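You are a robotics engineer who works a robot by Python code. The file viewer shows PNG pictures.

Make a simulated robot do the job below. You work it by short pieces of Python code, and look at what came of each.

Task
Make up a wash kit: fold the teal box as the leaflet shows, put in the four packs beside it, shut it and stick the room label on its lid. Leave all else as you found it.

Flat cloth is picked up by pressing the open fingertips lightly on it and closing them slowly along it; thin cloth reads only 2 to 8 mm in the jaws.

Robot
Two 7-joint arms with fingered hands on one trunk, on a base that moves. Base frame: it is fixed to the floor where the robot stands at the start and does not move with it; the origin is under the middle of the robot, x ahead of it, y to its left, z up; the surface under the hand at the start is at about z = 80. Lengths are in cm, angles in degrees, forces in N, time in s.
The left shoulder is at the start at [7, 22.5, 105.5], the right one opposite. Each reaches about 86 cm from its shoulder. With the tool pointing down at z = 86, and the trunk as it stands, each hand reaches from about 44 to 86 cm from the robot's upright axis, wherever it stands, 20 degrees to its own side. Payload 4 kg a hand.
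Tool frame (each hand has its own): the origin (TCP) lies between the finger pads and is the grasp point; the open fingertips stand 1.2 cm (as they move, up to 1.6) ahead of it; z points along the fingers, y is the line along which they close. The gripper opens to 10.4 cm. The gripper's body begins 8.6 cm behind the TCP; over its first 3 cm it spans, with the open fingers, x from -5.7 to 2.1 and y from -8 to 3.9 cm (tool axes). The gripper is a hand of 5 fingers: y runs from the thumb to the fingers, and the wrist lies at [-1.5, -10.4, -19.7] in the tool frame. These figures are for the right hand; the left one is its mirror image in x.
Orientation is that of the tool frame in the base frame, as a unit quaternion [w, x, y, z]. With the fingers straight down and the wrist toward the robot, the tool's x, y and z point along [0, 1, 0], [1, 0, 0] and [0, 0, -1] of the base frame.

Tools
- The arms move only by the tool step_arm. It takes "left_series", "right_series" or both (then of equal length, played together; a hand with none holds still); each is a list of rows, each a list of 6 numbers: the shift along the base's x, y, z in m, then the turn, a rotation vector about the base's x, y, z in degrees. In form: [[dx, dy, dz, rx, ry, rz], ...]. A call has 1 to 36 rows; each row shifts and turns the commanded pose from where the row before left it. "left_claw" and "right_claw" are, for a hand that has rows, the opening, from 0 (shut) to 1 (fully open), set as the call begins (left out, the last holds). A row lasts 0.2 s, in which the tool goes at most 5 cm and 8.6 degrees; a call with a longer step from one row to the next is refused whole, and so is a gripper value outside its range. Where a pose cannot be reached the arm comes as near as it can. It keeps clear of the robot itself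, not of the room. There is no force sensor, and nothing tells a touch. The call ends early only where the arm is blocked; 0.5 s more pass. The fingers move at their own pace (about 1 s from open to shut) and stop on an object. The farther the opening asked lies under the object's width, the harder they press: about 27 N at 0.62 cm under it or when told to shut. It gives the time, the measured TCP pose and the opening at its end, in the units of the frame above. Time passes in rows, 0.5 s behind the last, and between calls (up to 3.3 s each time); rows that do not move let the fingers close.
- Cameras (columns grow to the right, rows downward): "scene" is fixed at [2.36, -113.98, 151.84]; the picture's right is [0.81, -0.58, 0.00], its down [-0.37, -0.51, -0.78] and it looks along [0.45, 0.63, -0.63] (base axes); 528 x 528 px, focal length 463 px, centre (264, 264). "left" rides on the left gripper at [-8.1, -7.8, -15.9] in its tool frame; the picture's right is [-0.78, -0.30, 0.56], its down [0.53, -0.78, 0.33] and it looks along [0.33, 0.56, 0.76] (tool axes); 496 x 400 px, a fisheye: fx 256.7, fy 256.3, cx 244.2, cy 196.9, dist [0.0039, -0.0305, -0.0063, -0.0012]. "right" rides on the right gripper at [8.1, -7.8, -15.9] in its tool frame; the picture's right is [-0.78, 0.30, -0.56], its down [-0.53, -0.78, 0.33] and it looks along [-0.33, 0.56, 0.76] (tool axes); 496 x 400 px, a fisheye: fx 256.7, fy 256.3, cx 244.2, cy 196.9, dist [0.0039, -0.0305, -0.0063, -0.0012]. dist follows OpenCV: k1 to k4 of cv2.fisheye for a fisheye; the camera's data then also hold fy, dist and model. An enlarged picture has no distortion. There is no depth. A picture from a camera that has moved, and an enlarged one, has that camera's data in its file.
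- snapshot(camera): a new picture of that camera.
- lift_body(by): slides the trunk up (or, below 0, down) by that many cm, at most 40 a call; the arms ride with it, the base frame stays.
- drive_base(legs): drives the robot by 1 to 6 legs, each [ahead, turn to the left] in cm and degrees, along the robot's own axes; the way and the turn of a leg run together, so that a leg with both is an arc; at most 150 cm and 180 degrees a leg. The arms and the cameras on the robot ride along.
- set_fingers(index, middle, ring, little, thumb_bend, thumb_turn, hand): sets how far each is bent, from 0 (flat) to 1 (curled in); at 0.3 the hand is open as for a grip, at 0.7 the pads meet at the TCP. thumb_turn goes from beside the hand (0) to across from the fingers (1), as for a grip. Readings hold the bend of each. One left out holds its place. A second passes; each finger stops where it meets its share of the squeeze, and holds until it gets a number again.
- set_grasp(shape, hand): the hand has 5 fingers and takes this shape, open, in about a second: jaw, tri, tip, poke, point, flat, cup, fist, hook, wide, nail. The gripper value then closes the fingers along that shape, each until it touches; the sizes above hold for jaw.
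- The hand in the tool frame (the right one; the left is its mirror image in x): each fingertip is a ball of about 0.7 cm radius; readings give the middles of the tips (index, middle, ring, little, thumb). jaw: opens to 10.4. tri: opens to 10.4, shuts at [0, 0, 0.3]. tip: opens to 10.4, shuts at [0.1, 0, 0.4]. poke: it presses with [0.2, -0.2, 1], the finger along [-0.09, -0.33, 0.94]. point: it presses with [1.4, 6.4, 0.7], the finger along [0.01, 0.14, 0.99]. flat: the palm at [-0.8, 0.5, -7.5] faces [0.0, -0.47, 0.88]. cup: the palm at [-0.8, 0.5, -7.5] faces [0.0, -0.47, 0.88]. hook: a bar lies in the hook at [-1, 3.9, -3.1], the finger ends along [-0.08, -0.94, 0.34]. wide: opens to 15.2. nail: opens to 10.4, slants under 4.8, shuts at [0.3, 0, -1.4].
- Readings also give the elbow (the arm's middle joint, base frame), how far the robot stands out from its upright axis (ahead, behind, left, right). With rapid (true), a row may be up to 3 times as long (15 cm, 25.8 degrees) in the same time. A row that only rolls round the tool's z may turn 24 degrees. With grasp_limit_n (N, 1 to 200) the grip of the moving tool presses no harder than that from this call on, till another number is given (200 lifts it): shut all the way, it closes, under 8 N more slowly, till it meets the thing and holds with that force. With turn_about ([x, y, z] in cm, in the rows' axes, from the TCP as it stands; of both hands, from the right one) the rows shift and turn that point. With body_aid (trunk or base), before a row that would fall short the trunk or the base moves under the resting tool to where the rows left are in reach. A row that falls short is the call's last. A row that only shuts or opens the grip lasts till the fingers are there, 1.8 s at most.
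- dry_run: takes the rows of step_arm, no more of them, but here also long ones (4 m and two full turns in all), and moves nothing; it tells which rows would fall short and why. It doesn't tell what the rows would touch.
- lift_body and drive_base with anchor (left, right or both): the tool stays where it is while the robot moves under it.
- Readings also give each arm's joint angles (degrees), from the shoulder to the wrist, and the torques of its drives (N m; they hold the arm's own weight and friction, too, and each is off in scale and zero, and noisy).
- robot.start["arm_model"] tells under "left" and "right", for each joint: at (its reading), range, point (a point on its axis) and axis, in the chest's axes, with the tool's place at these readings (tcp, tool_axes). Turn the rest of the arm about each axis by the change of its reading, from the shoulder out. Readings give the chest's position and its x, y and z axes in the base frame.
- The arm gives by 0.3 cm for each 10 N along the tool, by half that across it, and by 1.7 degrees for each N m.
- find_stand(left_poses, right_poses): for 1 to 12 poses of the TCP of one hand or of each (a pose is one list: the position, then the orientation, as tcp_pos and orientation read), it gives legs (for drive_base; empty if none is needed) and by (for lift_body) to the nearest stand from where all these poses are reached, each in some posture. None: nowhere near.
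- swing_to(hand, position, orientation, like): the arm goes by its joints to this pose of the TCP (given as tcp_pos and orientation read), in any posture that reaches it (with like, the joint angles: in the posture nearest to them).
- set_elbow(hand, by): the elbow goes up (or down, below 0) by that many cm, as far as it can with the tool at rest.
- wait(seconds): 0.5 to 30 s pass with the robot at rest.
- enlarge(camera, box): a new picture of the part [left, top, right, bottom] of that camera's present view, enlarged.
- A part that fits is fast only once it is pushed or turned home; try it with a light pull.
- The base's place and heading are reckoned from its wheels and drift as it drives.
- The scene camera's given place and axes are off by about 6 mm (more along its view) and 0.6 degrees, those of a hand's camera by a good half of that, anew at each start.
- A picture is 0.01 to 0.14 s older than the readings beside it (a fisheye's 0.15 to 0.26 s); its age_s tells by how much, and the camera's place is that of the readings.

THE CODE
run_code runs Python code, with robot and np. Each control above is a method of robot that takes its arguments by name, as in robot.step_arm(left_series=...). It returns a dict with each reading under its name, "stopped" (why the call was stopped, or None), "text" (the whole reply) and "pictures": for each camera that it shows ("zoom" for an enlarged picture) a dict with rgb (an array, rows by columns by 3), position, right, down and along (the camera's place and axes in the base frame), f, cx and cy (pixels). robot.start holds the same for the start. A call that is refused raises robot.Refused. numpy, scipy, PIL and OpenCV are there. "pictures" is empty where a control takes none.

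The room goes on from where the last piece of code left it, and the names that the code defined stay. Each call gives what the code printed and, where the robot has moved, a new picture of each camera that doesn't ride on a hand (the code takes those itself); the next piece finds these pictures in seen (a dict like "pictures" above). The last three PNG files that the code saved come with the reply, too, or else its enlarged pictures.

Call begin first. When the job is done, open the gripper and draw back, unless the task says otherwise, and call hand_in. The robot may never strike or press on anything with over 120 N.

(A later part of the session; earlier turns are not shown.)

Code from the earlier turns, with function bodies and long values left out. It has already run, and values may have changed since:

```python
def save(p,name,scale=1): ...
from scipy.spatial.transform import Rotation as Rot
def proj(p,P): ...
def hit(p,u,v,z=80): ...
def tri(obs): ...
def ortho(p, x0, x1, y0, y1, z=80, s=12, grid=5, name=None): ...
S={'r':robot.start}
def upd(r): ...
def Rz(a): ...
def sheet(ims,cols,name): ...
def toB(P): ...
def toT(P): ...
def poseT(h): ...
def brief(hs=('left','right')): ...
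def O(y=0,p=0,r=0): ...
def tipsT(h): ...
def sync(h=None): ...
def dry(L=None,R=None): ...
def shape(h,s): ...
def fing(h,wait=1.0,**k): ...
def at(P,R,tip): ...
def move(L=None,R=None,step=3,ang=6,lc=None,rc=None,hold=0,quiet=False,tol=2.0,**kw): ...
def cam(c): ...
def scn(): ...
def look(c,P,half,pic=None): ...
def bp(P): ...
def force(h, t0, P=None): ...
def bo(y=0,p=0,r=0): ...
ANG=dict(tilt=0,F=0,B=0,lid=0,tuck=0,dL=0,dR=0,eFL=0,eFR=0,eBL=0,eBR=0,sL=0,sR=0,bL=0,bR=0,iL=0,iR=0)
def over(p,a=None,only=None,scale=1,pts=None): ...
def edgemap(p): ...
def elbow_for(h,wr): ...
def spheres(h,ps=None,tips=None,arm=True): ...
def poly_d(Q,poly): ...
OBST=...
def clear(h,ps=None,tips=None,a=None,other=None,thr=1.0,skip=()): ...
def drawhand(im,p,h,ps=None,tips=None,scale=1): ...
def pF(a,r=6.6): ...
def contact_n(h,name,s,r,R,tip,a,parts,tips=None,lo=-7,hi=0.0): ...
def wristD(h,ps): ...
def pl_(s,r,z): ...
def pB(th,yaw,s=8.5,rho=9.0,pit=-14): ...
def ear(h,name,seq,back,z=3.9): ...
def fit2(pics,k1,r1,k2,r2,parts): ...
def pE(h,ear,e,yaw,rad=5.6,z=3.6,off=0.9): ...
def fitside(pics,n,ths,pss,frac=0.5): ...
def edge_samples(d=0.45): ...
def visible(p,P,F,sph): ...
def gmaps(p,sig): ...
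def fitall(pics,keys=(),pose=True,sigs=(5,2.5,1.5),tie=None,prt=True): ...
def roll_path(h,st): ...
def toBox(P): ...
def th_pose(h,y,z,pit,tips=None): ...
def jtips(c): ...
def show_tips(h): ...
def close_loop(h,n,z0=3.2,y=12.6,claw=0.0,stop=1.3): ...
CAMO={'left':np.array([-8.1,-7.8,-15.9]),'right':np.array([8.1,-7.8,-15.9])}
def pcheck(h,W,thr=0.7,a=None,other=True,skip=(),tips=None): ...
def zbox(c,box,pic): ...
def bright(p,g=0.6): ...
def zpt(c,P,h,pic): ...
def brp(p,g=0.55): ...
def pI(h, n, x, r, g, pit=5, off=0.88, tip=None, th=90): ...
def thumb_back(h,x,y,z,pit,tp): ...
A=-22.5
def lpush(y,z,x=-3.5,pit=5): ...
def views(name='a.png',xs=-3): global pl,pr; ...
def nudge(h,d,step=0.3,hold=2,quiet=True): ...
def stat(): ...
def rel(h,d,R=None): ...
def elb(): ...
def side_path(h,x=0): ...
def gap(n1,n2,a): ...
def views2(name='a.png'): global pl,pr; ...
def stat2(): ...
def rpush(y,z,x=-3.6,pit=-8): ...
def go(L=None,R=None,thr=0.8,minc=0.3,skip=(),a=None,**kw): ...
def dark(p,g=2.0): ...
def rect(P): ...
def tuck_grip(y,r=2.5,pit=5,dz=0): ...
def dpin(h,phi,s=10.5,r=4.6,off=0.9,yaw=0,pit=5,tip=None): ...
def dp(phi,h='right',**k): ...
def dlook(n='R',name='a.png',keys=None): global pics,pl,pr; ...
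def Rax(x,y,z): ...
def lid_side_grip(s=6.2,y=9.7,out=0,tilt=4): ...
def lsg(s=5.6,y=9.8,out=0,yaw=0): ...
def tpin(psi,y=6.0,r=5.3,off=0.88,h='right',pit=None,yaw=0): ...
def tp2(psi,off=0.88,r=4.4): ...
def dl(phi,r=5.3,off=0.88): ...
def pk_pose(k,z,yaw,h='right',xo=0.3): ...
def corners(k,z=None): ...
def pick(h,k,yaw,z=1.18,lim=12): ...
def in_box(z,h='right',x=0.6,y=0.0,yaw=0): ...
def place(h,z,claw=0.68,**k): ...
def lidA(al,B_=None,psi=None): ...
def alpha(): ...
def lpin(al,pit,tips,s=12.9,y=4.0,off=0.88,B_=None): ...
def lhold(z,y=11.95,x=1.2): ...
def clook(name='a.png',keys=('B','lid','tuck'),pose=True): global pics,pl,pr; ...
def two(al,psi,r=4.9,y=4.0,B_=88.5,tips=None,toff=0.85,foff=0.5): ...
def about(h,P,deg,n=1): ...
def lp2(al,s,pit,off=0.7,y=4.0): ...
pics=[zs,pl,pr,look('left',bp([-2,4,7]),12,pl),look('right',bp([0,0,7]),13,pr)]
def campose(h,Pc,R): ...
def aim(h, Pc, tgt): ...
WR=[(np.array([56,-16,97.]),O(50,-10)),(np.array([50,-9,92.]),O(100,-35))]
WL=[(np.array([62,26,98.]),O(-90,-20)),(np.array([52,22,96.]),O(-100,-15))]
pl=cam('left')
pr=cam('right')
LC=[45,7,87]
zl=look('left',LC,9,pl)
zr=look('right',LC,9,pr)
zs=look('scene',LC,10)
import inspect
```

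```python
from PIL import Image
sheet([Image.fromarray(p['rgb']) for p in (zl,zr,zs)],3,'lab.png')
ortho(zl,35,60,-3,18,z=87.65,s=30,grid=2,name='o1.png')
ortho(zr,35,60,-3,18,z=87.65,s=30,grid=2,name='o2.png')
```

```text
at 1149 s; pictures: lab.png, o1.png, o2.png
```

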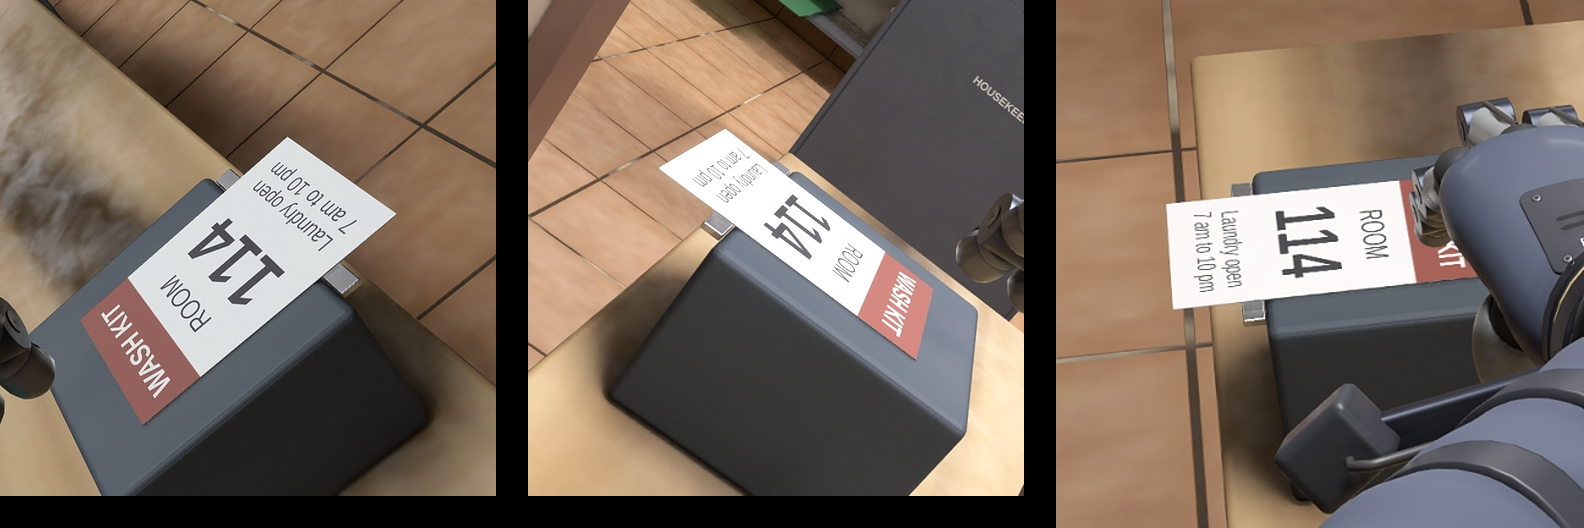

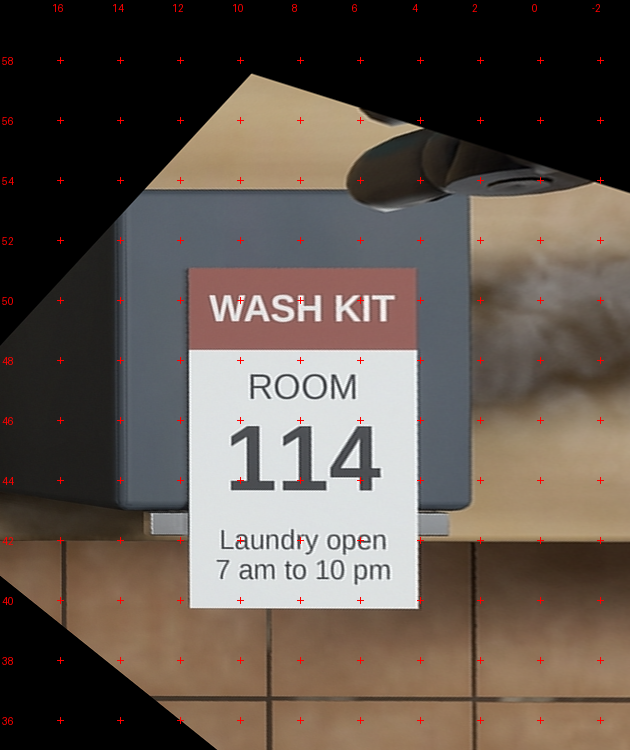

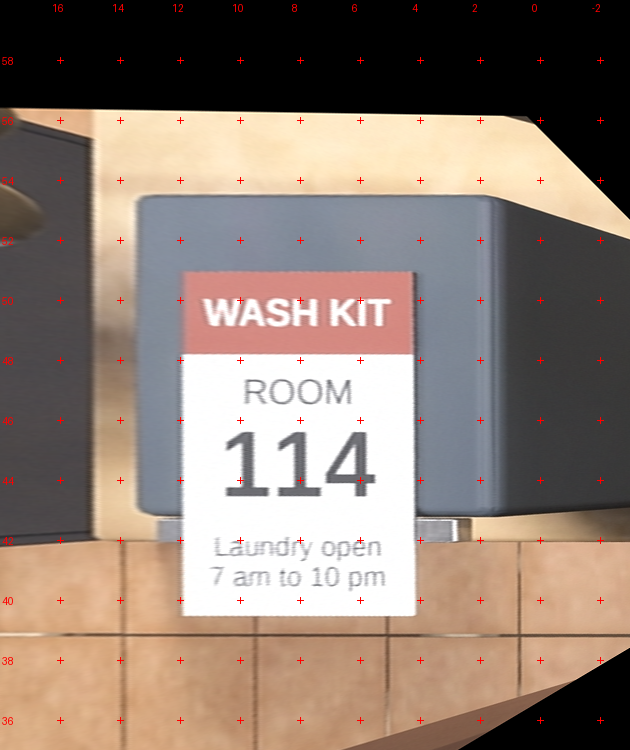

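```python
am=robot.start['arm_model']
from scipy.optimize import least_squares
from scipy.spatial.transform import Rotation as RR_
def fk(h,q):
    m=am[h]; Rm=np.eye(3); t=np.zeros(3); pts=[]
    for i in range(7):
        p=np.array(m['point'][i]); ax=np.array(m['axis'][i]); ax=ax/np.linalg.norm(ax)
        pts.append(Rm@p+t)
        Ri=RR_.from_rotvec(ax*np.radians(q[i]-m['at'][i])).as_matrix()
        t=Rm@(p-Ri@p)+t; Rm=Rm@Ri
    return Rm@np.array(m['tcp'])+t, Rm@np.array(m['tool_axes']).T, np.array(pts)
r=S['r']; Cx=np.array(r['chest axes']).T; Cp=np.array(r['chest position'])
for h in ('left','right'):
    p,Rm,pts=fk(h,r[h+'_joint angles']); print(h,Cx@p+Cp,r[h+'_tcp_pos'],(Cx@pts[3]+Cp).round(1),r[h+'_elbow'])
print(toT(Cp), poseT('right'))
def ik(h,P,Rm,chest,q0,w=0.02):
    lo,hi=np.array(am[h]['range']).T; mid=(lo+hi)/2; half=(hi-lo)/2
    def f(q):
        p,Rq,_=fk(h,q)
        return np.r_[p+chest-P, 20*RR_.from_matrix(Rq@Rm.T).as_rotvec(), w*5*((q-mid)/half)**3]
    s=least_squares(f,np.clip(q0,lo+1,hi-1),bounds=(lo,hi),max_nfev=60)
    q=s.x; e=np.linalg.norm(s.fun[:6]); return q,e,np.min(np.minimum(q-lo,hi-q)),fk(h,q)[2]+chest
def Rup(yaw,down=0):
    # thumb on top, z horizontal at yaw, tilted nose-down by 'down' about the v axis
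    z=np.array([np.cos(np.radians(yaw)),np.sin(np.radians(yaw)),0]); y=np.array([0,0,-1.]); x=np.cross(y,z)
    return RR_.from_rotvec([0,np.radians(down),0]).as_matrix()@np.c_[x,y,z]
rng=np.random.default_rng(0)
def best(h,P,Rm,chest,n=8):
    lo,hi=np.array(am[h]['range']).T; out=[]
    for k in range(n):
        q0=np.array(S['r'][h+'_joint angles']) if k==0 else rng.uniform(lo,hi)
        q,e,mg,pts=ik(h,P,Rm,chest,q0)
        if e<0.3: out.append((mg,q.round(0),pts[3].round(0),k))
    return sorted(out,key=lambda t:-t[0])
import time
t0=time.time()
for h,yaws in (('right',(0,25,45)),('left',(0,-25,-45))):
  for ru in (0,-10):
    for yaw in yaws:
        ch=np.array([ru,0,113.7])
        a_=best(h,np.array([40.8,7.9,87.65]),Rup(yaw),ch,5)
        print(h,ru,yaw,[(round(x[0]),x[1].tolist(),x[2].tolist(),x[3]) for x in a_[:2]])
print(time.time()-t0)
```

```text
left [56.65241295  0.12307729 96.22400753] [56.55, 0.28, 96.34] [ 49.7  38.4 110.6] [49.43, 38.47, 110.62]
right [ 43.098067   -27.38016612  91.91356933] [43.05, -27.35, 91.99] [ 14.1 -62.6 108.5] [14.12, -62.85, 108.63]
[ 1.67967511e+01 -9.97550190e-02  1.13720000e+02] (array([50.23940575, -8.79358345, 91.99      ]), Rotation.from_matrix(array([[-0.98478698, -0.14043974, -0.10232933],
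                            [-0.17375194,  0.80333638,  0.56961472],
                            [ 0.00220832,  0.57872907, -0.81551688]])))
right 0 0 [(9, [84.0, -13.0, -117.0, 114.0, 35.0, -106.0, -47.0], [39.0, -14.0, 110.0], 1), (7, [82.0, -11.0, -116.0, 114.0, 32.0, -108.0, -49.0], [39.0, -14.0, 108.0], 0)]
right 0 25 [(17, [39.0, 13.0, -85.0, 127.0, -8.0, -93.0, -114.0], [27.0, -28.0, 88.0], 0)]
right 0 45 [(13, [57.0, 26.0, -96.0, 131.0, 6.0, -70.0, -112.0], [32.0, -35.0, 97.0], 0)]
right -10 0 [(16, [70.0, 0.0, -101.0, 103.0, 17.0, -99.0, -76.0], [28.0, -21.0, 102.0], 0)]
right -10 25 [(29, [44.0, 15.0, -76.0, 115.0, 2.0, -80.0, -119.0], [20.0, -29.0, 91.0], 2), (29, [60.0, 17.0, -92.0, 115.0, 8.0, -78.0, -103.0], [25.0, -30.0, 98.0], 0)]
right -10 45 [(28, [68.0, 27.0, -97.0, 116.0, 18.0, -53.0, -114.0], [25.0, -36.0, 102.0], 0)]
left 0 0 [(6, [90.0, 10.0, -131.0, 138.0, -157.0, 105.0, 140.0], [40.0, 26.0, 113.0], 4), (6, [15.0, 23.0, -66.0, 138.0, -27.0, -101.0, -120.0], [16.0, 33.0, 84.0], 0)]
left 0 -25 []
left 0 -45 [(2, [-16.0, 3.0, -6.0, 142.0, 31.0, -81.0, 150.0], [-0.0, 24.0, 81.0], 1), (2, [-16.0, 3.0, -6.0, 142.0, 31.0, -81.0, 150.0], [-0.0, 24.0, 81.0], 2)]
left -10 0 [(19, [9.0, 8.0, -41.0, 125.0, -22.0, -86.0, -142.0], [4.0, 26.0, 81.0], 3), (19, [46.0, 29.0, -79.0, 125.0, -2.0, -95.0, -100.0], [19.0, 37.0, 93.0], 0)]
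left -10 -25 [(14, [55.0, 47.0, -86.0, 130.0, 9.0, -63.0, -109.0], [17.0, 45.0, 100.0], 0), (9, [-5.0, -9.0, -12.0, 130.0, 5.0, -76.0, 163.0], [-4.0, 17.0, 81.0], 4)]
left -10 -45 [(18, [14.0, 38.0, -32.0, 126.0, -140.0, 59.0, 3.0], [5.0, 42.0, 88.0], 3), (18, [22.0, 45.0, -42.0, 126.0, -141.0, 52.0, 13.0], [7.0, 45.0, 92.0], 4)]
15.854843616485596
at 1149 s; pictures: none, as the robot has not moved
```

```python
for k in ('blue','yellow','purple','pink'): OBST.pop(k,None)
OBST['disp']=([43.0,1.8,80],[53.7,14.0,87.5]); OBST['bar']=([42.1,2.8,86.8],[43,12.9,87.6]); OBST['label']=([39.6,4.1,87.55],[51,11.7,87.7])
pl,Rl=poseT('left'); pr,Rr=poseT('right')
go(L=[(pl+[0,0,8],Rl)],R=[(pr+[0,0,12],Rr)])
for s in ('tip','tri','jaw'):
    shape('right',s)
    for c in (0.3,0.0):
        r=robot.step_arm(right_series=[[0]*6]*3,right_claw=c,grasp_limit_n=12); upd(r)
        print(s,c,r['right_grip_width'],r['right_bend'],r['right_fingertips'])
```

```text
Traceback (most recent call last):
  File "code152", line 5, in go
    m=pcheck(h,W_,thr=thr,skip=skip,a=a)
  File "code87", line 3, in pcheck
    rows,poses=build(**{h[0].upper():W},step=1.5,ang=6); oh=spheres('right' if h=='left' else 'left') if other else None; worst={}
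                                                            ~~~~~~~^^^^^^^^^^^^^^^^^^^^^^^^^^^^^^^^^^
  File "code46", line 32, in spheres
    wr=p+R.apply([-1.5 if h=='right' else 1.5,-10.4,-19.7]); sh,el,D=elbow_for(h,wr)
                                                                     ~~~~~~~~~^^^^^^
  File "code46", line 24, in elbow_for
    pts,_,_,_=fk(h); sh=pts[1]; el=pts[3]; l1=np.linalg.norm(el-sh); l2=np.linalg.norm(pts[5]-el)
              ~~^^^
TypeError: fk() missing 1 required positional argument: 'q'
at 1149 s; pictures: none, as the robot has not moved
```

```python
import types, dis
G=globals()
def names(co):
    s=set(co.co_names)
    for c in co.co_consts:
        if isinstance(c,types.CodeType): s|=names(c)
    return s
for k,f in list(G.items()):
    if isinstance(f,types.FunctionType) and f.__globals__ is G:
        n=names(f.__code__)&{'fk','ik','best','am','rng','Cx','Cp','Rup','least_squares','RR_','time'}
        if n: print(k,f.__code__.co_filename,n)
import linecache
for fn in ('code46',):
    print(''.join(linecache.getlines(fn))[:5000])
```

```text
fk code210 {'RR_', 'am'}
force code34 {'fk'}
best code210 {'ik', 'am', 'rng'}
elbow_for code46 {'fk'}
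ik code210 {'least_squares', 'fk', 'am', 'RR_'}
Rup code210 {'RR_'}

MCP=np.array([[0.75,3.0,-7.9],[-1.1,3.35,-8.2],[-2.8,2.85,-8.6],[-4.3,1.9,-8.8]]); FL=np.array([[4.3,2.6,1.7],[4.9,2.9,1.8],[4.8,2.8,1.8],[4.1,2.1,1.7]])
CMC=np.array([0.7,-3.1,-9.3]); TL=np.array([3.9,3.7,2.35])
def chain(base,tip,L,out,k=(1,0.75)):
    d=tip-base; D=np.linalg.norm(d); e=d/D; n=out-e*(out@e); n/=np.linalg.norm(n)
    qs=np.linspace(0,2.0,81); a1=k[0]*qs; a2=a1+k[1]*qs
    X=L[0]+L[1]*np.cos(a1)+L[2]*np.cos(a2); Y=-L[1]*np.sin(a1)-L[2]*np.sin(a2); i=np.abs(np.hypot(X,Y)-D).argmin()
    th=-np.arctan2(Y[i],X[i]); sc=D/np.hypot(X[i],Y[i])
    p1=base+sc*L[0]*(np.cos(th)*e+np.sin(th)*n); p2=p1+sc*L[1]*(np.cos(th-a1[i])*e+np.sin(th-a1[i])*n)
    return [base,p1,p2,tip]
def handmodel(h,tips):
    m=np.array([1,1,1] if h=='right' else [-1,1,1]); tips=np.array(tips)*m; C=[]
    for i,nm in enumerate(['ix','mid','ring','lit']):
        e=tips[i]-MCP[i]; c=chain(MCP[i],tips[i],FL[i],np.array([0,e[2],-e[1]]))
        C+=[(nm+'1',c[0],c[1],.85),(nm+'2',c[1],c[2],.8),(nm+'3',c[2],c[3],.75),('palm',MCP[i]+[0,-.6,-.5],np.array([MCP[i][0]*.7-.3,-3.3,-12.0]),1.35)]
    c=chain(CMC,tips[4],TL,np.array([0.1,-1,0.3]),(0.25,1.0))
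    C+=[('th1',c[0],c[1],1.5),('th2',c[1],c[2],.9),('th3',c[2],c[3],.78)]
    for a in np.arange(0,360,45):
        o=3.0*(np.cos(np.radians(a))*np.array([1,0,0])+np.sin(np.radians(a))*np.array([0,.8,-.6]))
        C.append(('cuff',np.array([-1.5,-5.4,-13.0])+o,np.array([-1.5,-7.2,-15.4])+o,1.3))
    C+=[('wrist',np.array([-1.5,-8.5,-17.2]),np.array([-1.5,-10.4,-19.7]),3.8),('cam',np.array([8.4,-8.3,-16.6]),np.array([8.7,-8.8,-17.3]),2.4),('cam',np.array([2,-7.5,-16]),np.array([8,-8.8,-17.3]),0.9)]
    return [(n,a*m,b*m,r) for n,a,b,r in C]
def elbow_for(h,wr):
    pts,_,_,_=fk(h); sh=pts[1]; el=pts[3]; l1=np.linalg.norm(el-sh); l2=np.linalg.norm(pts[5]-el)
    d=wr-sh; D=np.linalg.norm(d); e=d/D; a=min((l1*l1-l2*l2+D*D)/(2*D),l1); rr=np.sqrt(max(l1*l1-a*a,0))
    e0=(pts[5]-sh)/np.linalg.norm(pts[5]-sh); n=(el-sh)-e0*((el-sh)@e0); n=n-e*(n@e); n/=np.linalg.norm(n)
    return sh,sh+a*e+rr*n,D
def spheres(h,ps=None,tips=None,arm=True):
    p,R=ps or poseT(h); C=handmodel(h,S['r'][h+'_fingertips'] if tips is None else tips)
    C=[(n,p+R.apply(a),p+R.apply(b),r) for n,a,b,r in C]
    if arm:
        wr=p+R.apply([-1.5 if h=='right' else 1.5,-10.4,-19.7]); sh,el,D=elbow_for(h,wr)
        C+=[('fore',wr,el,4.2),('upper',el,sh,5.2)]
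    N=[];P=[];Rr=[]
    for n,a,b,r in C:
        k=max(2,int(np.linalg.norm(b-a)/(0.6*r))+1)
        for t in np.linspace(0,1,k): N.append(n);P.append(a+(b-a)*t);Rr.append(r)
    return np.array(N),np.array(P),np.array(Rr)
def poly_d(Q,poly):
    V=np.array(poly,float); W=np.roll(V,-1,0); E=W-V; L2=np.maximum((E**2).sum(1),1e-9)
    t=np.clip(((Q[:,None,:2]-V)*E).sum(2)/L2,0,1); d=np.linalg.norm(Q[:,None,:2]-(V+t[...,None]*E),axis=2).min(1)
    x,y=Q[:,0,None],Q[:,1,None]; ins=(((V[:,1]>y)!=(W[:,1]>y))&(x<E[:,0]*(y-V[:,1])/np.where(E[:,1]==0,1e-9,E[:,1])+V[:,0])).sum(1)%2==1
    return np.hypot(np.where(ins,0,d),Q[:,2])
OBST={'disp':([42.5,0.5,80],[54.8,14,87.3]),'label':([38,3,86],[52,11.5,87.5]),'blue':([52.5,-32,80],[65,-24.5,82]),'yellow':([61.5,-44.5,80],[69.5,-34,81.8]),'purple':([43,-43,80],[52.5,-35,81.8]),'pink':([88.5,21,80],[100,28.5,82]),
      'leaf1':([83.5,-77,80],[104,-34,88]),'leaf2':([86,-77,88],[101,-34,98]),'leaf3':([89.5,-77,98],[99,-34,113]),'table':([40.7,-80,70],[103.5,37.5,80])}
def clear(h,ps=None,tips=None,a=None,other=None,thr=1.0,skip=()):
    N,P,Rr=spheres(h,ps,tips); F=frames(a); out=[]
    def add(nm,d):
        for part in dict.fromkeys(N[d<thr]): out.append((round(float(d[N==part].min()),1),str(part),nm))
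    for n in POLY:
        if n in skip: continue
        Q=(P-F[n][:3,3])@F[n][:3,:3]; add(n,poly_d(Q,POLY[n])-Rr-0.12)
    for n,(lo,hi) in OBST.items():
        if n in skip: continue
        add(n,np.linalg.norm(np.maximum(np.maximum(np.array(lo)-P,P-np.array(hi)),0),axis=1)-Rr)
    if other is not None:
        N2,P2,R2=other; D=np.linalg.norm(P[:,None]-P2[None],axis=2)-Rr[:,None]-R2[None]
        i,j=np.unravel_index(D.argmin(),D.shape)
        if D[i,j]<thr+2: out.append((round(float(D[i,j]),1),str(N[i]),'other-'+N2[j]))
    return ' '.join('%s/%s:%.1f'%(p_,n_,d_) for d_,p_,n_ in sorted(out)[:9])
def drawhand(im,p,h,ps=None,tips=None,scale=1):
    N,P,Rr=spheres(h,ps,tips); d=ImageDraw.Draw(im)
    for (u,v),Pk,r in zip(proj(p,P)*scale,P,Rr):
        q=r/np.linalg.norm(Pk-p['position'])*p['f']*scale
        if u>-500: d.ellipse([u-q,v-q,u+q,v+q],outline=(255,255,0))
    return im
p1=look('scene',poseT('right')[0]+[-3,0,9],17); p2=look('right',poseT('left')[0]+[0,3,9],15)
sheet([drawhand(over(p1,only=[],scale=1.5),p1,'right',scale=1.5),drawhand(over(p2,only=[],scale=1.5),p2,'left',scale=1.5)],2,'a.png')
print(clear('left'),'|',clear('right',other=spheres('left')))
at 1149 s; pictures: none, as the robot has not moved
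```

```python
src=''.join(linecache.getlines('code34'))
fk2=fk
exec(src[:src.index("print(fk('left')")])
def ik(h,P,Rm,chest,q0,w=0.02):
    lo,hi=np.array(am[h]['range']).T; mid=(lo+hi)/2; half=(hi-lo)/2
    def f(q):
        p,Rq,_=fk2(h,q)
        return np.r_[p+chest-P, 20*RR_.from_matrix(Rq@Rm.T).as_rotvec(), w*5*((q-mid)/half)**3]
    s=least_squares(f,np.clip(q0,lo+1,hi-1),bounds=(lo,hi),max_nfev=60)
    q=s.x; e=np.linalg.norm(s.fun[:6]); return q,e,np.min(np.minimum(q-lo,hi-q)),fk2(h,q)[2]+chest
pl,Rl=poseT('left'); pr,Rr=poseT('right')
go(L=[(pl+[0,0,8],Rl)],R=[(pr+[0,0,12],Rr)])
for s in ('tip','tri','jaw'):
    shape('right',s)
    for c in (0.3,0.0):
        r=robot.step_arm(right_series=[[0]*6]*3,right_claw=c,grasp_limit_n=12); upd(r)
        print(s,c,r['right_grip_width'],r['right_bend'],r['right_fingertips'])
```

```text
check 6 []
check 8 []
L [ 52.31  21.85 104.58] ypr [-100.   -15.    -0.1] err [ 0.17 -0.05  0.24] [ 0.  -0.1  0. ] j [72, 77, -56, 118, 138, -78, -57] elb [33, 54, 112]
R [ 50.36  -8.77 103.97] ypr [ 99.9 -35.5   0.2] err [ 0.12  0.03 -0.02] [0.1 0.  0. ] j [87, 70, -86, 127, 154, -47, -70] elb [37, -53, 113]
right tip [[0.05, 5.65, 0.31], [-0.89, -0.41, -4.68], [-2.54, -0.74, -5.56], [-3.73, -0.79, -6.16], [-0.05, -5.94, 0.26]]
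tip 0.3 3.37 [0.58, 0.93, 0.95, 0.96, 0.57, 1.0] [[-0.02, 2.17, 0.31], [-0.89, -0.41, -4.68], [-2.54, -0.74, -5.56], [-3.73, -0.79, -6.16], [0.04, -2.36, 0.33]]
tip 0.0 0.01 [0.7, 0.97, 0.99, 0.99, 0.7, 1.0] [[0.32, 0.27, 0.46], [-0.84, -0.36, -5.28], [-2.52, -0.7, -6.17], [-3.59, -0.74, -6.61], [-0.04, -0.61, 0.27]]
right tri [[0.9, 5.79, 0.33], [-0.95, 5.92, 0.4], [-2.58, -0.7, -5.54], [-3.72, -0.89, -6.14], [-0.01, -5.95, 0.12]]
tri 0.3 3.09 [0.58, 0.59, 0.96, 0.97, 0.58, 1.0] [[0.91, 2.21, 0.37], [-0.91, 2.26, 0.32], [-2.45, -0.71, -5.63], [-3.6, -0.75, -6.14], [-0.05, -2.29, 0.13]]
tri 0.0 0.02 [0.71, 0.72, 0.98, 0.99, 0.71, 1.0] [[0.93, 0.28, 0.24], [-0.96, 0.18, 0.31], [-2.37, -0.59, -6.04], [-3.59, -0.74, -6.64], [-0.04, -0.4, 0.27]]
right jaw [[0.57, 5.84, 0.33], [-1.22, 5.92, 0.39], [-2.84, 5.83, -0.06], [-4.32, 5.61, -1.71], [0.03, -5.96, 0.23]]
jaw 0.3 3.31 [0.58, 0.58, 0.58, 0.57, 0.57, 1.0] [[0.53, 2.29, 0.46], [-1.1, 2.32, 0.42], [-2.69, 2.26, 0.05], [-4.31, 2.56, -1.25], [0.04, -2.41, 0.28]]
jaw 0.0 0.02 [0.7, 0.71, 0.71, 0.71, 0.71, 1.0] [[0.55, 0.46, 0.39], [-1.15, 0.27, 0.24], [-2.76, 0.42, 0.09], [-4.26, 0.61, -1.19], [-0.09, -0.44, 0.19]]
at 1170 s; pictures: scene
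```

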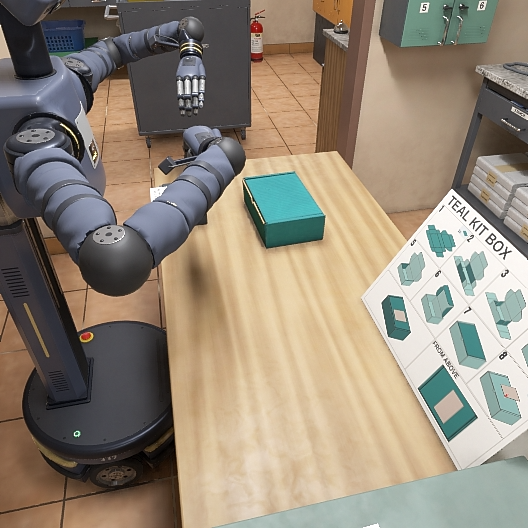

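```python
shape('right','tri')
r=robot.step_arm(right_series=[[0]*6]*2,right_claw=0.3); upd(r)
r=robot.drive_base(legs=[[-17,0]]); upd(r); print(r['stopped'],r['robot x, y, heading'],toT(r['chest position'])); 
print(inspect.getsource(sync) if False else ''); sync(); brief()
z1=robot.enlarge(camera='scene',box=[400,340,528,468])['pictures']['zoom']
z2=robot.enlarge(camera='scene',box=[220,150,340,270])['pictures']['zoom']
sheet([Image.fromarray(z1['rgb']),Image.fromarray(z2['rgb'])],2,'a.png')
```

```text
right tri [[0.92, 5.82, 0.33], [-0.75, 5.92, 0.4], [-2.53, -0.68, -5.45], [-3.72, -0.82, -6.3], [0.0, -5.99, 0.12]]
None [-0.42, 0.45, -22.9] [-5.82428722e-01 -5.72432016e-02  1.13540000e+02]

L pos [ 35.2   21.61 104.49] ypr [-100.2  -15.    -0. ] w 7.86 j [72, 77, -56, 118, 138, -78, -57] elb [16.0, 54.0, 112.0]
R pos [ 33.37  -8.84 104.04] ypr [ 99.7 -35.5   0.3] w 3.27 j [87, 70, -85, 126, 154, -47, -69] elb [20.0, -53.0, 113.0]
at 1176 s; pictures: scene, a.png
```

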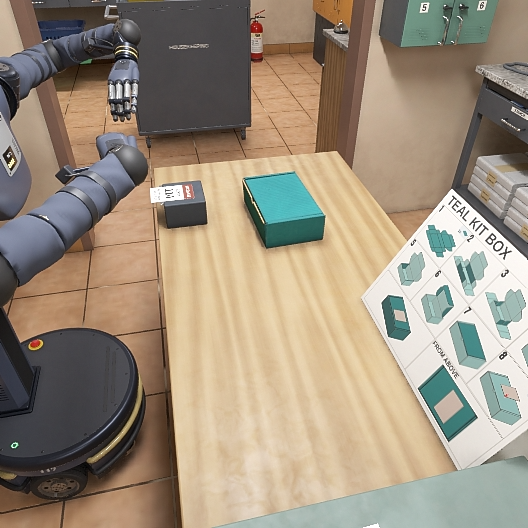

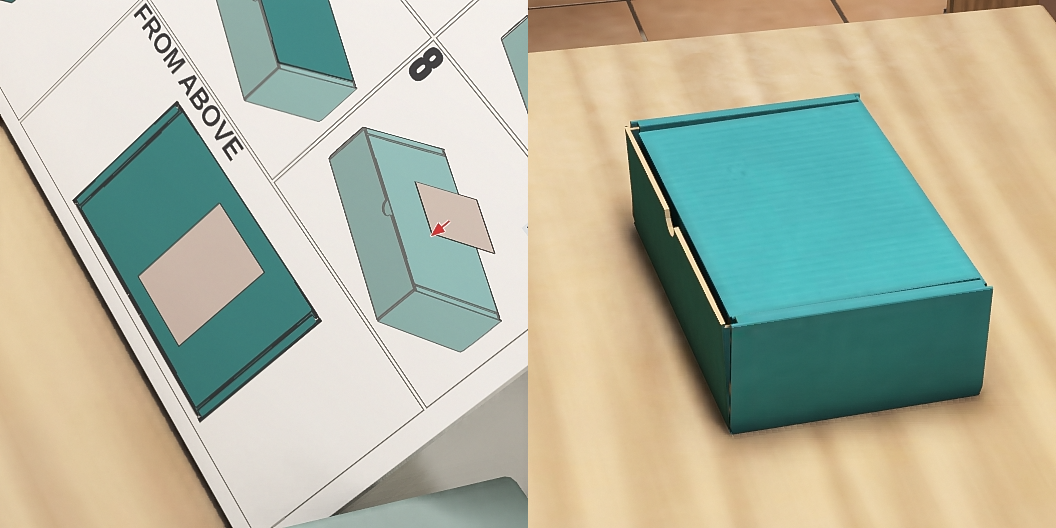

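```python
q0=np.array([55,20,-92,125,2,-80,-110.])
for cz in (113.5,122,130):
    ch=np.array([-0.6,0,cz])
    for yaw in (20,30,40):
        s=''
        for P,dn in (([36,5.5,87.65],0),([40.5,7.9,87.65],0),([38,7.9,96],-10),([69.4,0.2,90.3],15)):
            q,e,mg,pts=ik('right',np.array(P),Rup(yaw,dn),ch,q0); s+=' | e%.1f m%d %s el%s'%(e,mg,q.round(0).astype(int).tolist(),pts[3].round(0).astype(int).tolist())
        print(cz,yaw,s)
```

```text
113.5 20  | e0.0 m11 [20, 11, -79, 133, -25, -98, -126] el[18, -27, 83] | e0.0 m18 [29, 9, -79, 125, -16, -96, -121] el[23, -26, 85] | e0.0 m11 [26, 2, -78, 133, -30, -103, -134] el[21, -22, 84] | e0.0 m42 [81, 19, -92, 82, 55, -55, -125] el[38, -32, 109]
113.5 30  | e0.0 m7 [31, 19, -85, 137, -13, -92, -120] el[23, -31, 86] | e0.0 m15 [48, 17, -91, 129, -2, -88, -109] el[30, -30, 92] | e0.0 m6 [41, 11, -84, 137, -13, -101, -124] el[28, -27, 89] | e0.0 m33 [83, 23, -94, 81, 66, -45, -139] el[37, -34, 110]
113.5 40  | e0.0 m5 [46, 26, -94, 139, -3, -82, -114] el[28, -35, 92] | e0.0 m13 [55, 23, -95, 131, 4, -76, -110] el[32, -34, 96] | e0.0 m3 [63, 18, -97, 140, 2, -91, -108] el[35, -31, 99] | e0.0 m11 [81, 25, -91, 78, 79, -41, -160] el[37, -35, 109]
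122 20  | e0.0 m22 [16, 17, -83, 122, -30, -83, -116] el[15, -30, 91] | e0.0 m28 [27, 13, -86, 115, -21, -84, -111] el[22, -28, 93] | e0.0 m19 [17, 9, -80, 125, -36, -88, -126] el[17, -26, 91] | e0.0 m40 [72, 17, -93, 75, 47, -48, -124] el[37, -30, 112]
122 30  | e0.0 m18 [22, 23, -86, 125, -22, -76, -117] el[18, -34, 93] | e0.0 m25 [32, 19, -88, 118, -15, -75, -114] el[23, -32, 95] | e0.0 m15 [26, 17, -84, 129, -26, -84, -125] el[21, -30, 93] | e0.0 m35 [76, 20, -99, 75, 60, -36, -137] el[37, -32, 114]
122 40  | e0.0 m16 [32, 29, -93, 127, -15, -67, -117] el[22, -37, 97] | e0.0 m23 [40, 25, -93, 120, -8, -65, -114] el[26, -35, 99] | e0.0 m12 [40, 23, -93, 132, -16, -78, -120] el[26, -34, 98] | e0.0 m9 [75, 22, -97, 71, 79, -31, -163] el[37, -33, 114]
130 20  | e0.0 m35 [14, 18, -85, 109, -35, -72, -107] el[14, -31, 99] | e0.0 m36 [22, 14, -87, 102, -28, -72, -105] el[19, -28, 100] | e0.0 m30 [17, 13, -85, 114, -40, -78, -113] el[16, -28, 99] | e0.0 m36 [65, 13, -94, 65, 41, -40, -124] el[36, -28, 116]
130 30  | e0.0 m32 [18, 24, -88, 112, -30, -64, -110] el[16, -34, 101] | e0.0 m38 [25, 19, -88, 106, -23, -62, -110] el[20, -31, 101] | e0.0 m26 [21, 19, -87, 117, -34, -71, -117] el[18, -32, 100] | e0.0 m34 [70, 16, -103, 64, 58, -27, -138] el[36, -30, 118]
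130 40  | e0.0 m30 [24, 29, -91, 114, -24, -55, -114] el[18, -37, 103] | e0.0 m36 [31, 24, -92, 107, -17, -53, -112] el[22, -34, 104] | e0.0 m23 [29, 25, -91, 120, -26, -64, -118] el[21, -35, 103] | e0.0 m0 [67, 18, -99, 60, 83, -24, -172] el[36, -31, 117]
at 1176 s; pictures: none, as the robot has not moved
```

```python
r=robot.lift_body(by=12); upd(r); sync(); brief()
RU=lambda yaw,dn=0: Rot.from_matrix(Rup(yaw,dn))
go(L=[(np.array([44,34,106.]),O(-100,-15))])
ch=toT(S['r']['chest position'])
P=np.array([36,0,102.]); q,e,mg,pts=ik('right',P,Rup(25),ch,np.array([35,18,-90,115,-15,-80,-112.])); print(q.round(0),e,mg,pts[3].round(0))
def quatB(R):
    x,y,z,w=(Rz(A)*R).as_quat(); return [w,x,y,z]
print(quatB(poseT('right')[1]),S['r']['right_orientation'],toB(poseT('right')[0]))
```

```text
L pos [ 35.36  21.56 116.45] ypr [-100.2  -14.9   -0.2] w 7.86 j [71, 77, -55, 118, 138, -78, -57] elb [16.0, 54.0, 124.0]
R pos [ 33.42  -8.89 115.93] ypr [ 99.6 -35.3   0.5] w 3.27 j [86, 70, -85, 127, 154, -47, -70] elb [20.0, -53.0, 125.0]
check 13 []
L [ 43.91  34.05 105.92] ypr [-1.002e+02 -1.500e+01 -1.000e-01] err [-0.09  0.05 -0.08] [ 0.   0.1 -0.2] j [61, 73, -58, 87, 133, -91, -86] elb [17, 53, 121]
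[  14.   21.  -70.  144.  -20.  -93. -135.] 0.4535853417771846 2.842170943040401e-14 [ 15. -32.  95.]
[np.float64(0.02999185831555101), np.float64(0.10497150410442851), np.float64(0.9467429941608932), np.float64(0.30291776898706513)] [0.03, 0.105, 0.947, 0.303] [ 27.51 -20.92 115.99]
at 1180 s; pictures: scene
```

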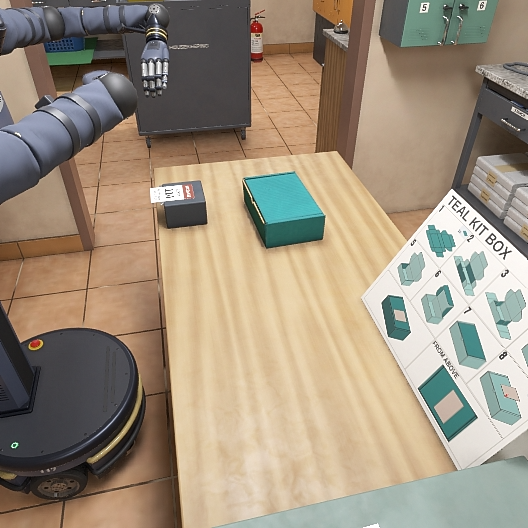

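```python
P=np.array([50,-2,104.]); q,e,mg,pts=ik('right',P,Rup(25),ch,np.array([45,18,-90,115,-5,-80,-112.])); print(q.round(0),e,mg,pts[3].round(0))
r=robot.swing_to(hand='right',position=toB(P).tolist(),orientation=[float(x) for x in quatB(RU(25))],like=q.tolist()); upd(r); print(r['stopped']); sync(); brief()
print(poseT('right')[1].as_matrix().round(2))
```

```text
[  67.   35.  -91.  130.   15.  -75. -103.] 0.000346542453476796 13.559464161078466 [ 32. -40. 115.]
None
L pos [ 43.93  34.05 105.95] ypr [-100.2  -14.9   -0.2] w 7.87 j [65, 74, -63, 87, 135, -90, -87] elb [17.0, 53.0, 122.0]
R pos [ 49.94  -1.97 103.99] ypr [  95.2   89.8 -109.6] w 3.27 j [67, 35, -91, 130, 16, -75, -103] elb [32.0, -40.0, 115.0]
[[ 0.42 -0.    0.91]
 [-0.91  0.    0.42]
 [-0.   -1.    0.  ]]
at 1184 s; pictures: scene
```

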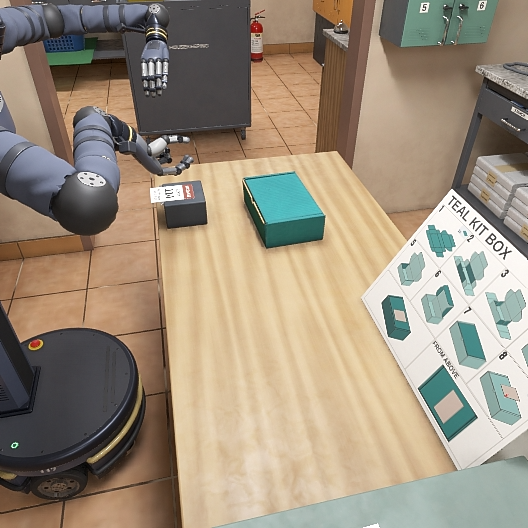

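```python
W=[(np.array([41,3,97.]),RU(25)),(np.array([36,5.8,93.]),RU(25)),(np.array([36,5.8,87.65]),RU(25))]
dry(R=W)
go(R=W,L=[(np.array([42,24,92.]),O(-90,-35))],step=2.5,hold=2)
pl=cam('left'); pr=cam('right'); zl=look('left',[40,7.5,87.6],9,pl); zr=look('right',[41,7.5,87.6],9,pr)
print(toT(pl['position']),toT(pr['position']))
sheet([Image.fromarray(p['rgb']) for p in (pl,pr,zl,zr)],2,'a.png')
```

```text
every row is in reach
check 12 []
check 18 []
L [42.06 24.1  92.15] ypr [-89.5 -35.    0. ] err [0.06 0.1  0.15] [ 0.  -0.   0.5] j [38, 68, -64, 89, 152, -64, -108] elb [17, 52, 115]
R [36.15  5.73 87.52] ypr [-156.2   89.9   -1.3] err [ 0.15 -0.07 -0.13] [-0.   0.1  0.1] j [44, 16, -111, 118, -18, -86, -89] elb [28, -30, 102]
[ 16.30602521  49.16990202 100.44313975] [26.29384054  1.60607494 95.78262296]
at 1187 s; pictures: scene, a.png
```

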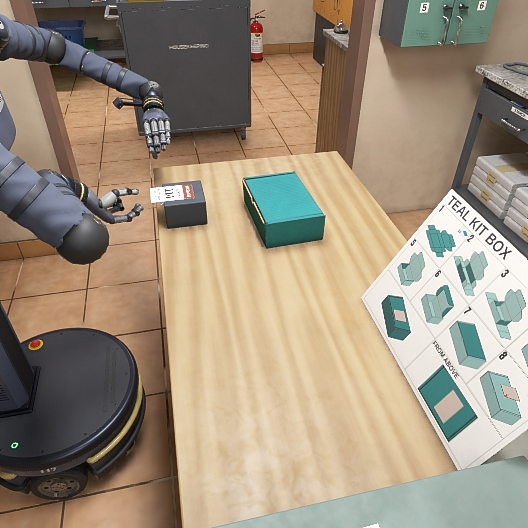

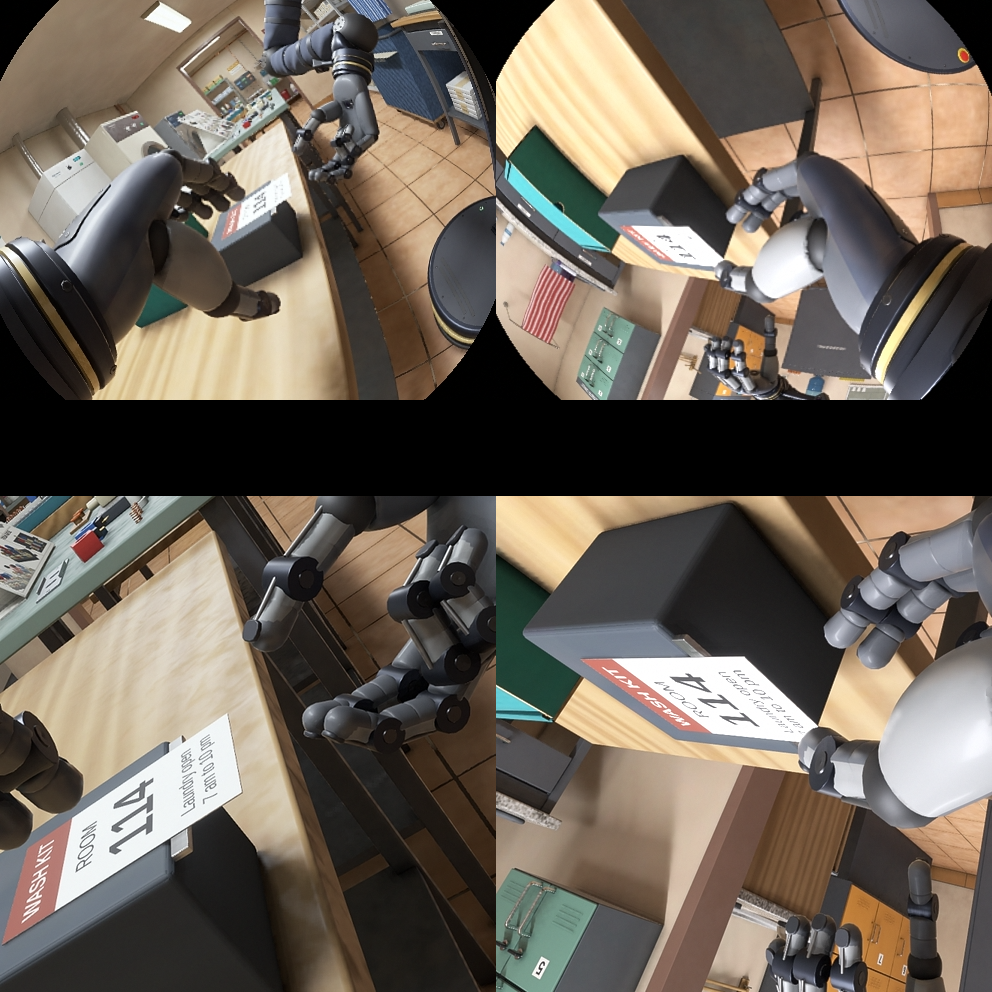

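```python
print('nr',tri([(zl,228,218),(zr,248,160)])); print('fl',tri([(zl,3,449),(zr,183,237)]))
print('nl',hit(zl,242,296,87.65),'fr',hit(zr,87,163,87.65),'nr',hit(zr,248,160,87.65),hit(zl,228,218,87.65))
print(tipsT('right').round(2))
print(proj(zl,tipsT('right')).round(0),proj(zr,tipsT('right')).round(0))
```

```text
nr (array([39.7959817 ,  3.7917313 , 87.47076611]), [0.03327939001140884, 0.033279390011394135])
fl (array([51.16735004, 11.45241033, 87.61248894]), [0.07649906603388318, 0.07649906603388536])
nl [39.77820094 11.59604973 87.65      ] fr [50.39512768  3.57802129 87.65      ] nr [39.4101388   3.49324162 87.65      ] [39.74552984  4.20442667 87.65      ]
[[36.75  5.19 85.23]
 [36.13  6.66 85.31]
 [30.14  5.71 88.21]
 [28.98  6.37 88.31]
 [36.4   5.86 90.01]]
[[324. 230.]
 [343. 233.]
 [438.  76.]
 [472.  57.]
 [268. 140.]] [[348. 132.]
 [377. 154.]
 [506. 214.]
 [551. 230.]
 [323. 254.]]
at 1187 s; pictures: none, as the robot has not moved
```

```python
OBST['disp']=([43.15,1.5,80],[53.9,13.7,87.4]); OBST['bar']=([42.25,2.5,86.7],[43.15,12.6,87.45]); OBST['label']=([39.8,3.8,87.45],[51.2,11.4,87.6])
go(R=[(np.array([38,7.45,87.6]),RU(25)),(np.array([40.55,7.45,87.6]),RU(25))],step=1,hold=2,rc=0.24,minc=0.1)
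print(tipsT('right').round(2))
pl=cam('left'); pr=cam('right'); zl=look('left',[41,7.5,87.5],5,pl); zr=look('right',[41,7.5,87.5],5,pr); zs=look('scene',[41,7.5,87.5],8)
sheet([Image.fromarray(p['rgb']) for p in (zl,zr,zs)],3,'a.png')
```

```text
check 4 []
R [40.68  7.44 87.55] ypr [-111.1   89.8   43.6] err [ 0.13 -0.01 -0.05] [-0.2  0.1  0.2] j [47, 15, -107, 112, -13, -80, -90] elb [30, -29, 103]
[[41.35  6.81 85.68]
 [40.66  8.38 85.68]
 [34.55  7.3  88.24]
 [33.65  8.13 88.4 ]
 [40.89  7.57 89.7 ]]
at 1188 s; pictures: scene, a.png
```

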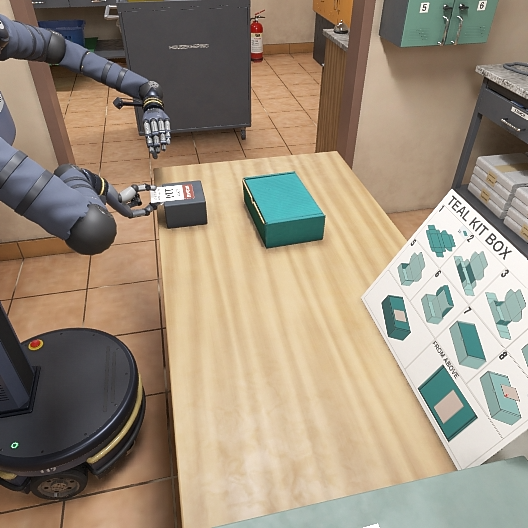

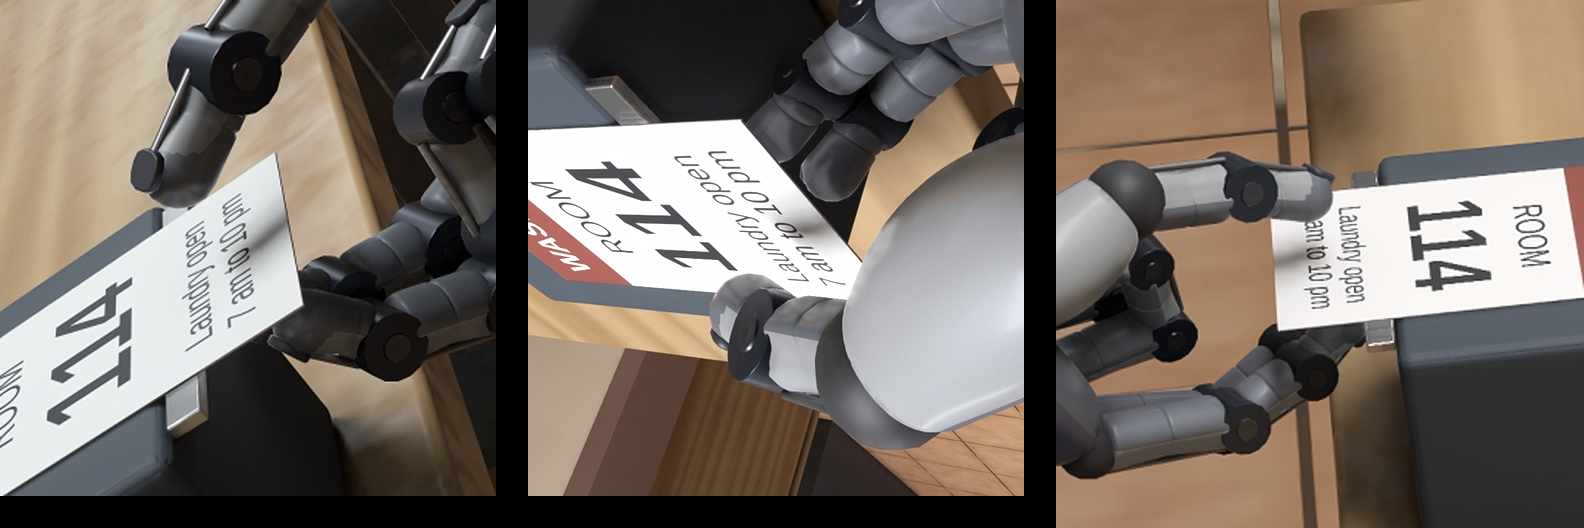

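```python
r=robot.step_arm(right_series=[[0]*6]*3,right_claw=0.1,grasp_limit_n=7); upd(r)
r=robot.step_arm(right_series=[[0]*6]*6,right_claw=0.0,grasp_limit_n=7); upd(r); print(r['right_grip_width'],r['right_fingertips'][:2],r['right_fingertips'][4])
print(tipsT('right').round(2))
def v3(P,h=6):
    global pl,pr,zl,zr,zs
    pl=cam('left'); pr=cam('right'); zl=look('left',P,h,pl); zr=look('right',P,h,pr); zs=look('scene',P,h+2)
    sheet([Image.fromarray(p['rgb']) for p in (zl,zr,zs)],3,'a.png')
v3([42,7.5,87.5])
```

```text
0.02 [[0.86, 0.52, 0.44], [-0.84, 0.49, 0.33]] [0.03, -0.71, 0.14]
[[41.39  6.86 87.03]
 [40.57  8.36 87.06]
 [33.86  7.04 88.32]
 [32.97  7.82 88.33]
 [40.77  7.49 88.26]]
at 1192 s; pictures: scene, a.png
```

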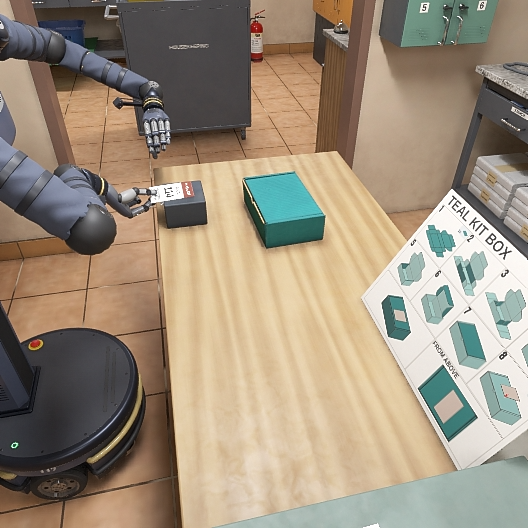

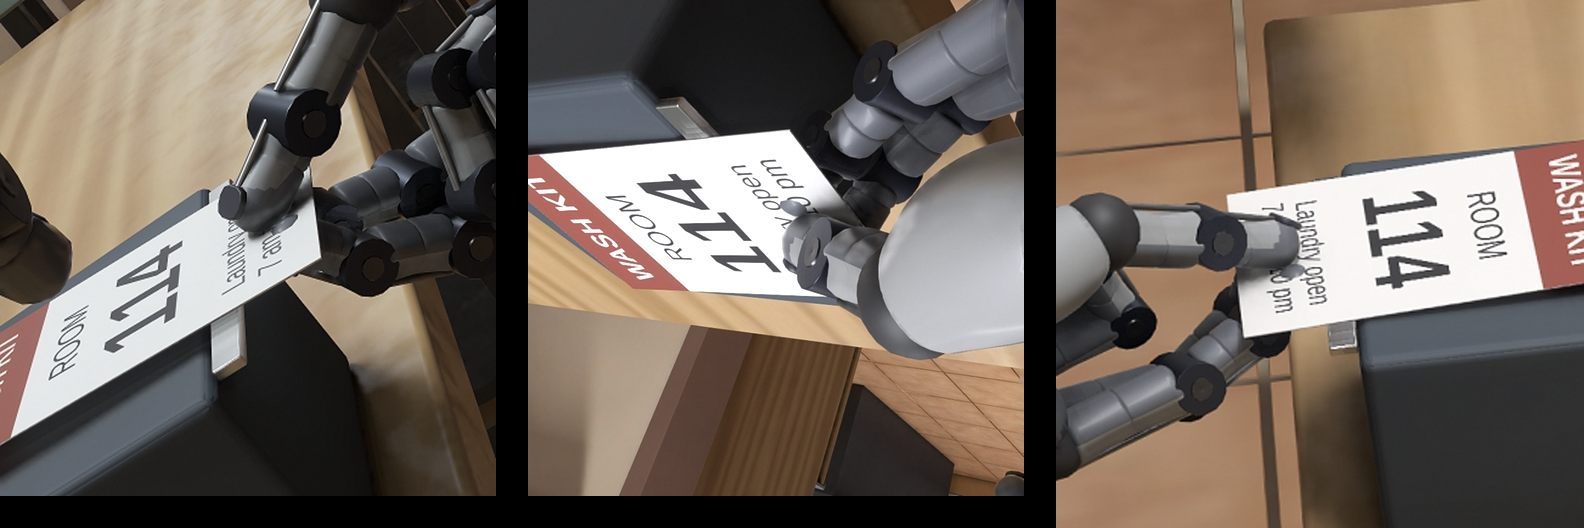

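```python
move(R=[(np.array([40.3,7.45,89]),RU(25))],step=0.4,hold=1,quiet=True)
move(R=[(np.array([40.3,7.45,93]),RU(25))],step=0.8,hold=2)
print(S['r']['right_fingertips'])
v3([45,7.5,92],9)
```

```text
R [40.48  7.23 93.15] ypr [-129.6   89.7   25.2] err [ 0.18 -0.22  0.15] [-0.2  0.2  0.1] j [50, 15, -104, 120, -8, -86, -94] elb [31, -30, 105]
[[1.0, 0.89, 0.5], [-0.84, 0.49, 0.33], [-2.6, -0.42, -6.51], [-3.75, -0.62, -7.1], [0.09, -0.53, 0.18]]
at 1195 s; pictures: scene, a.png
```

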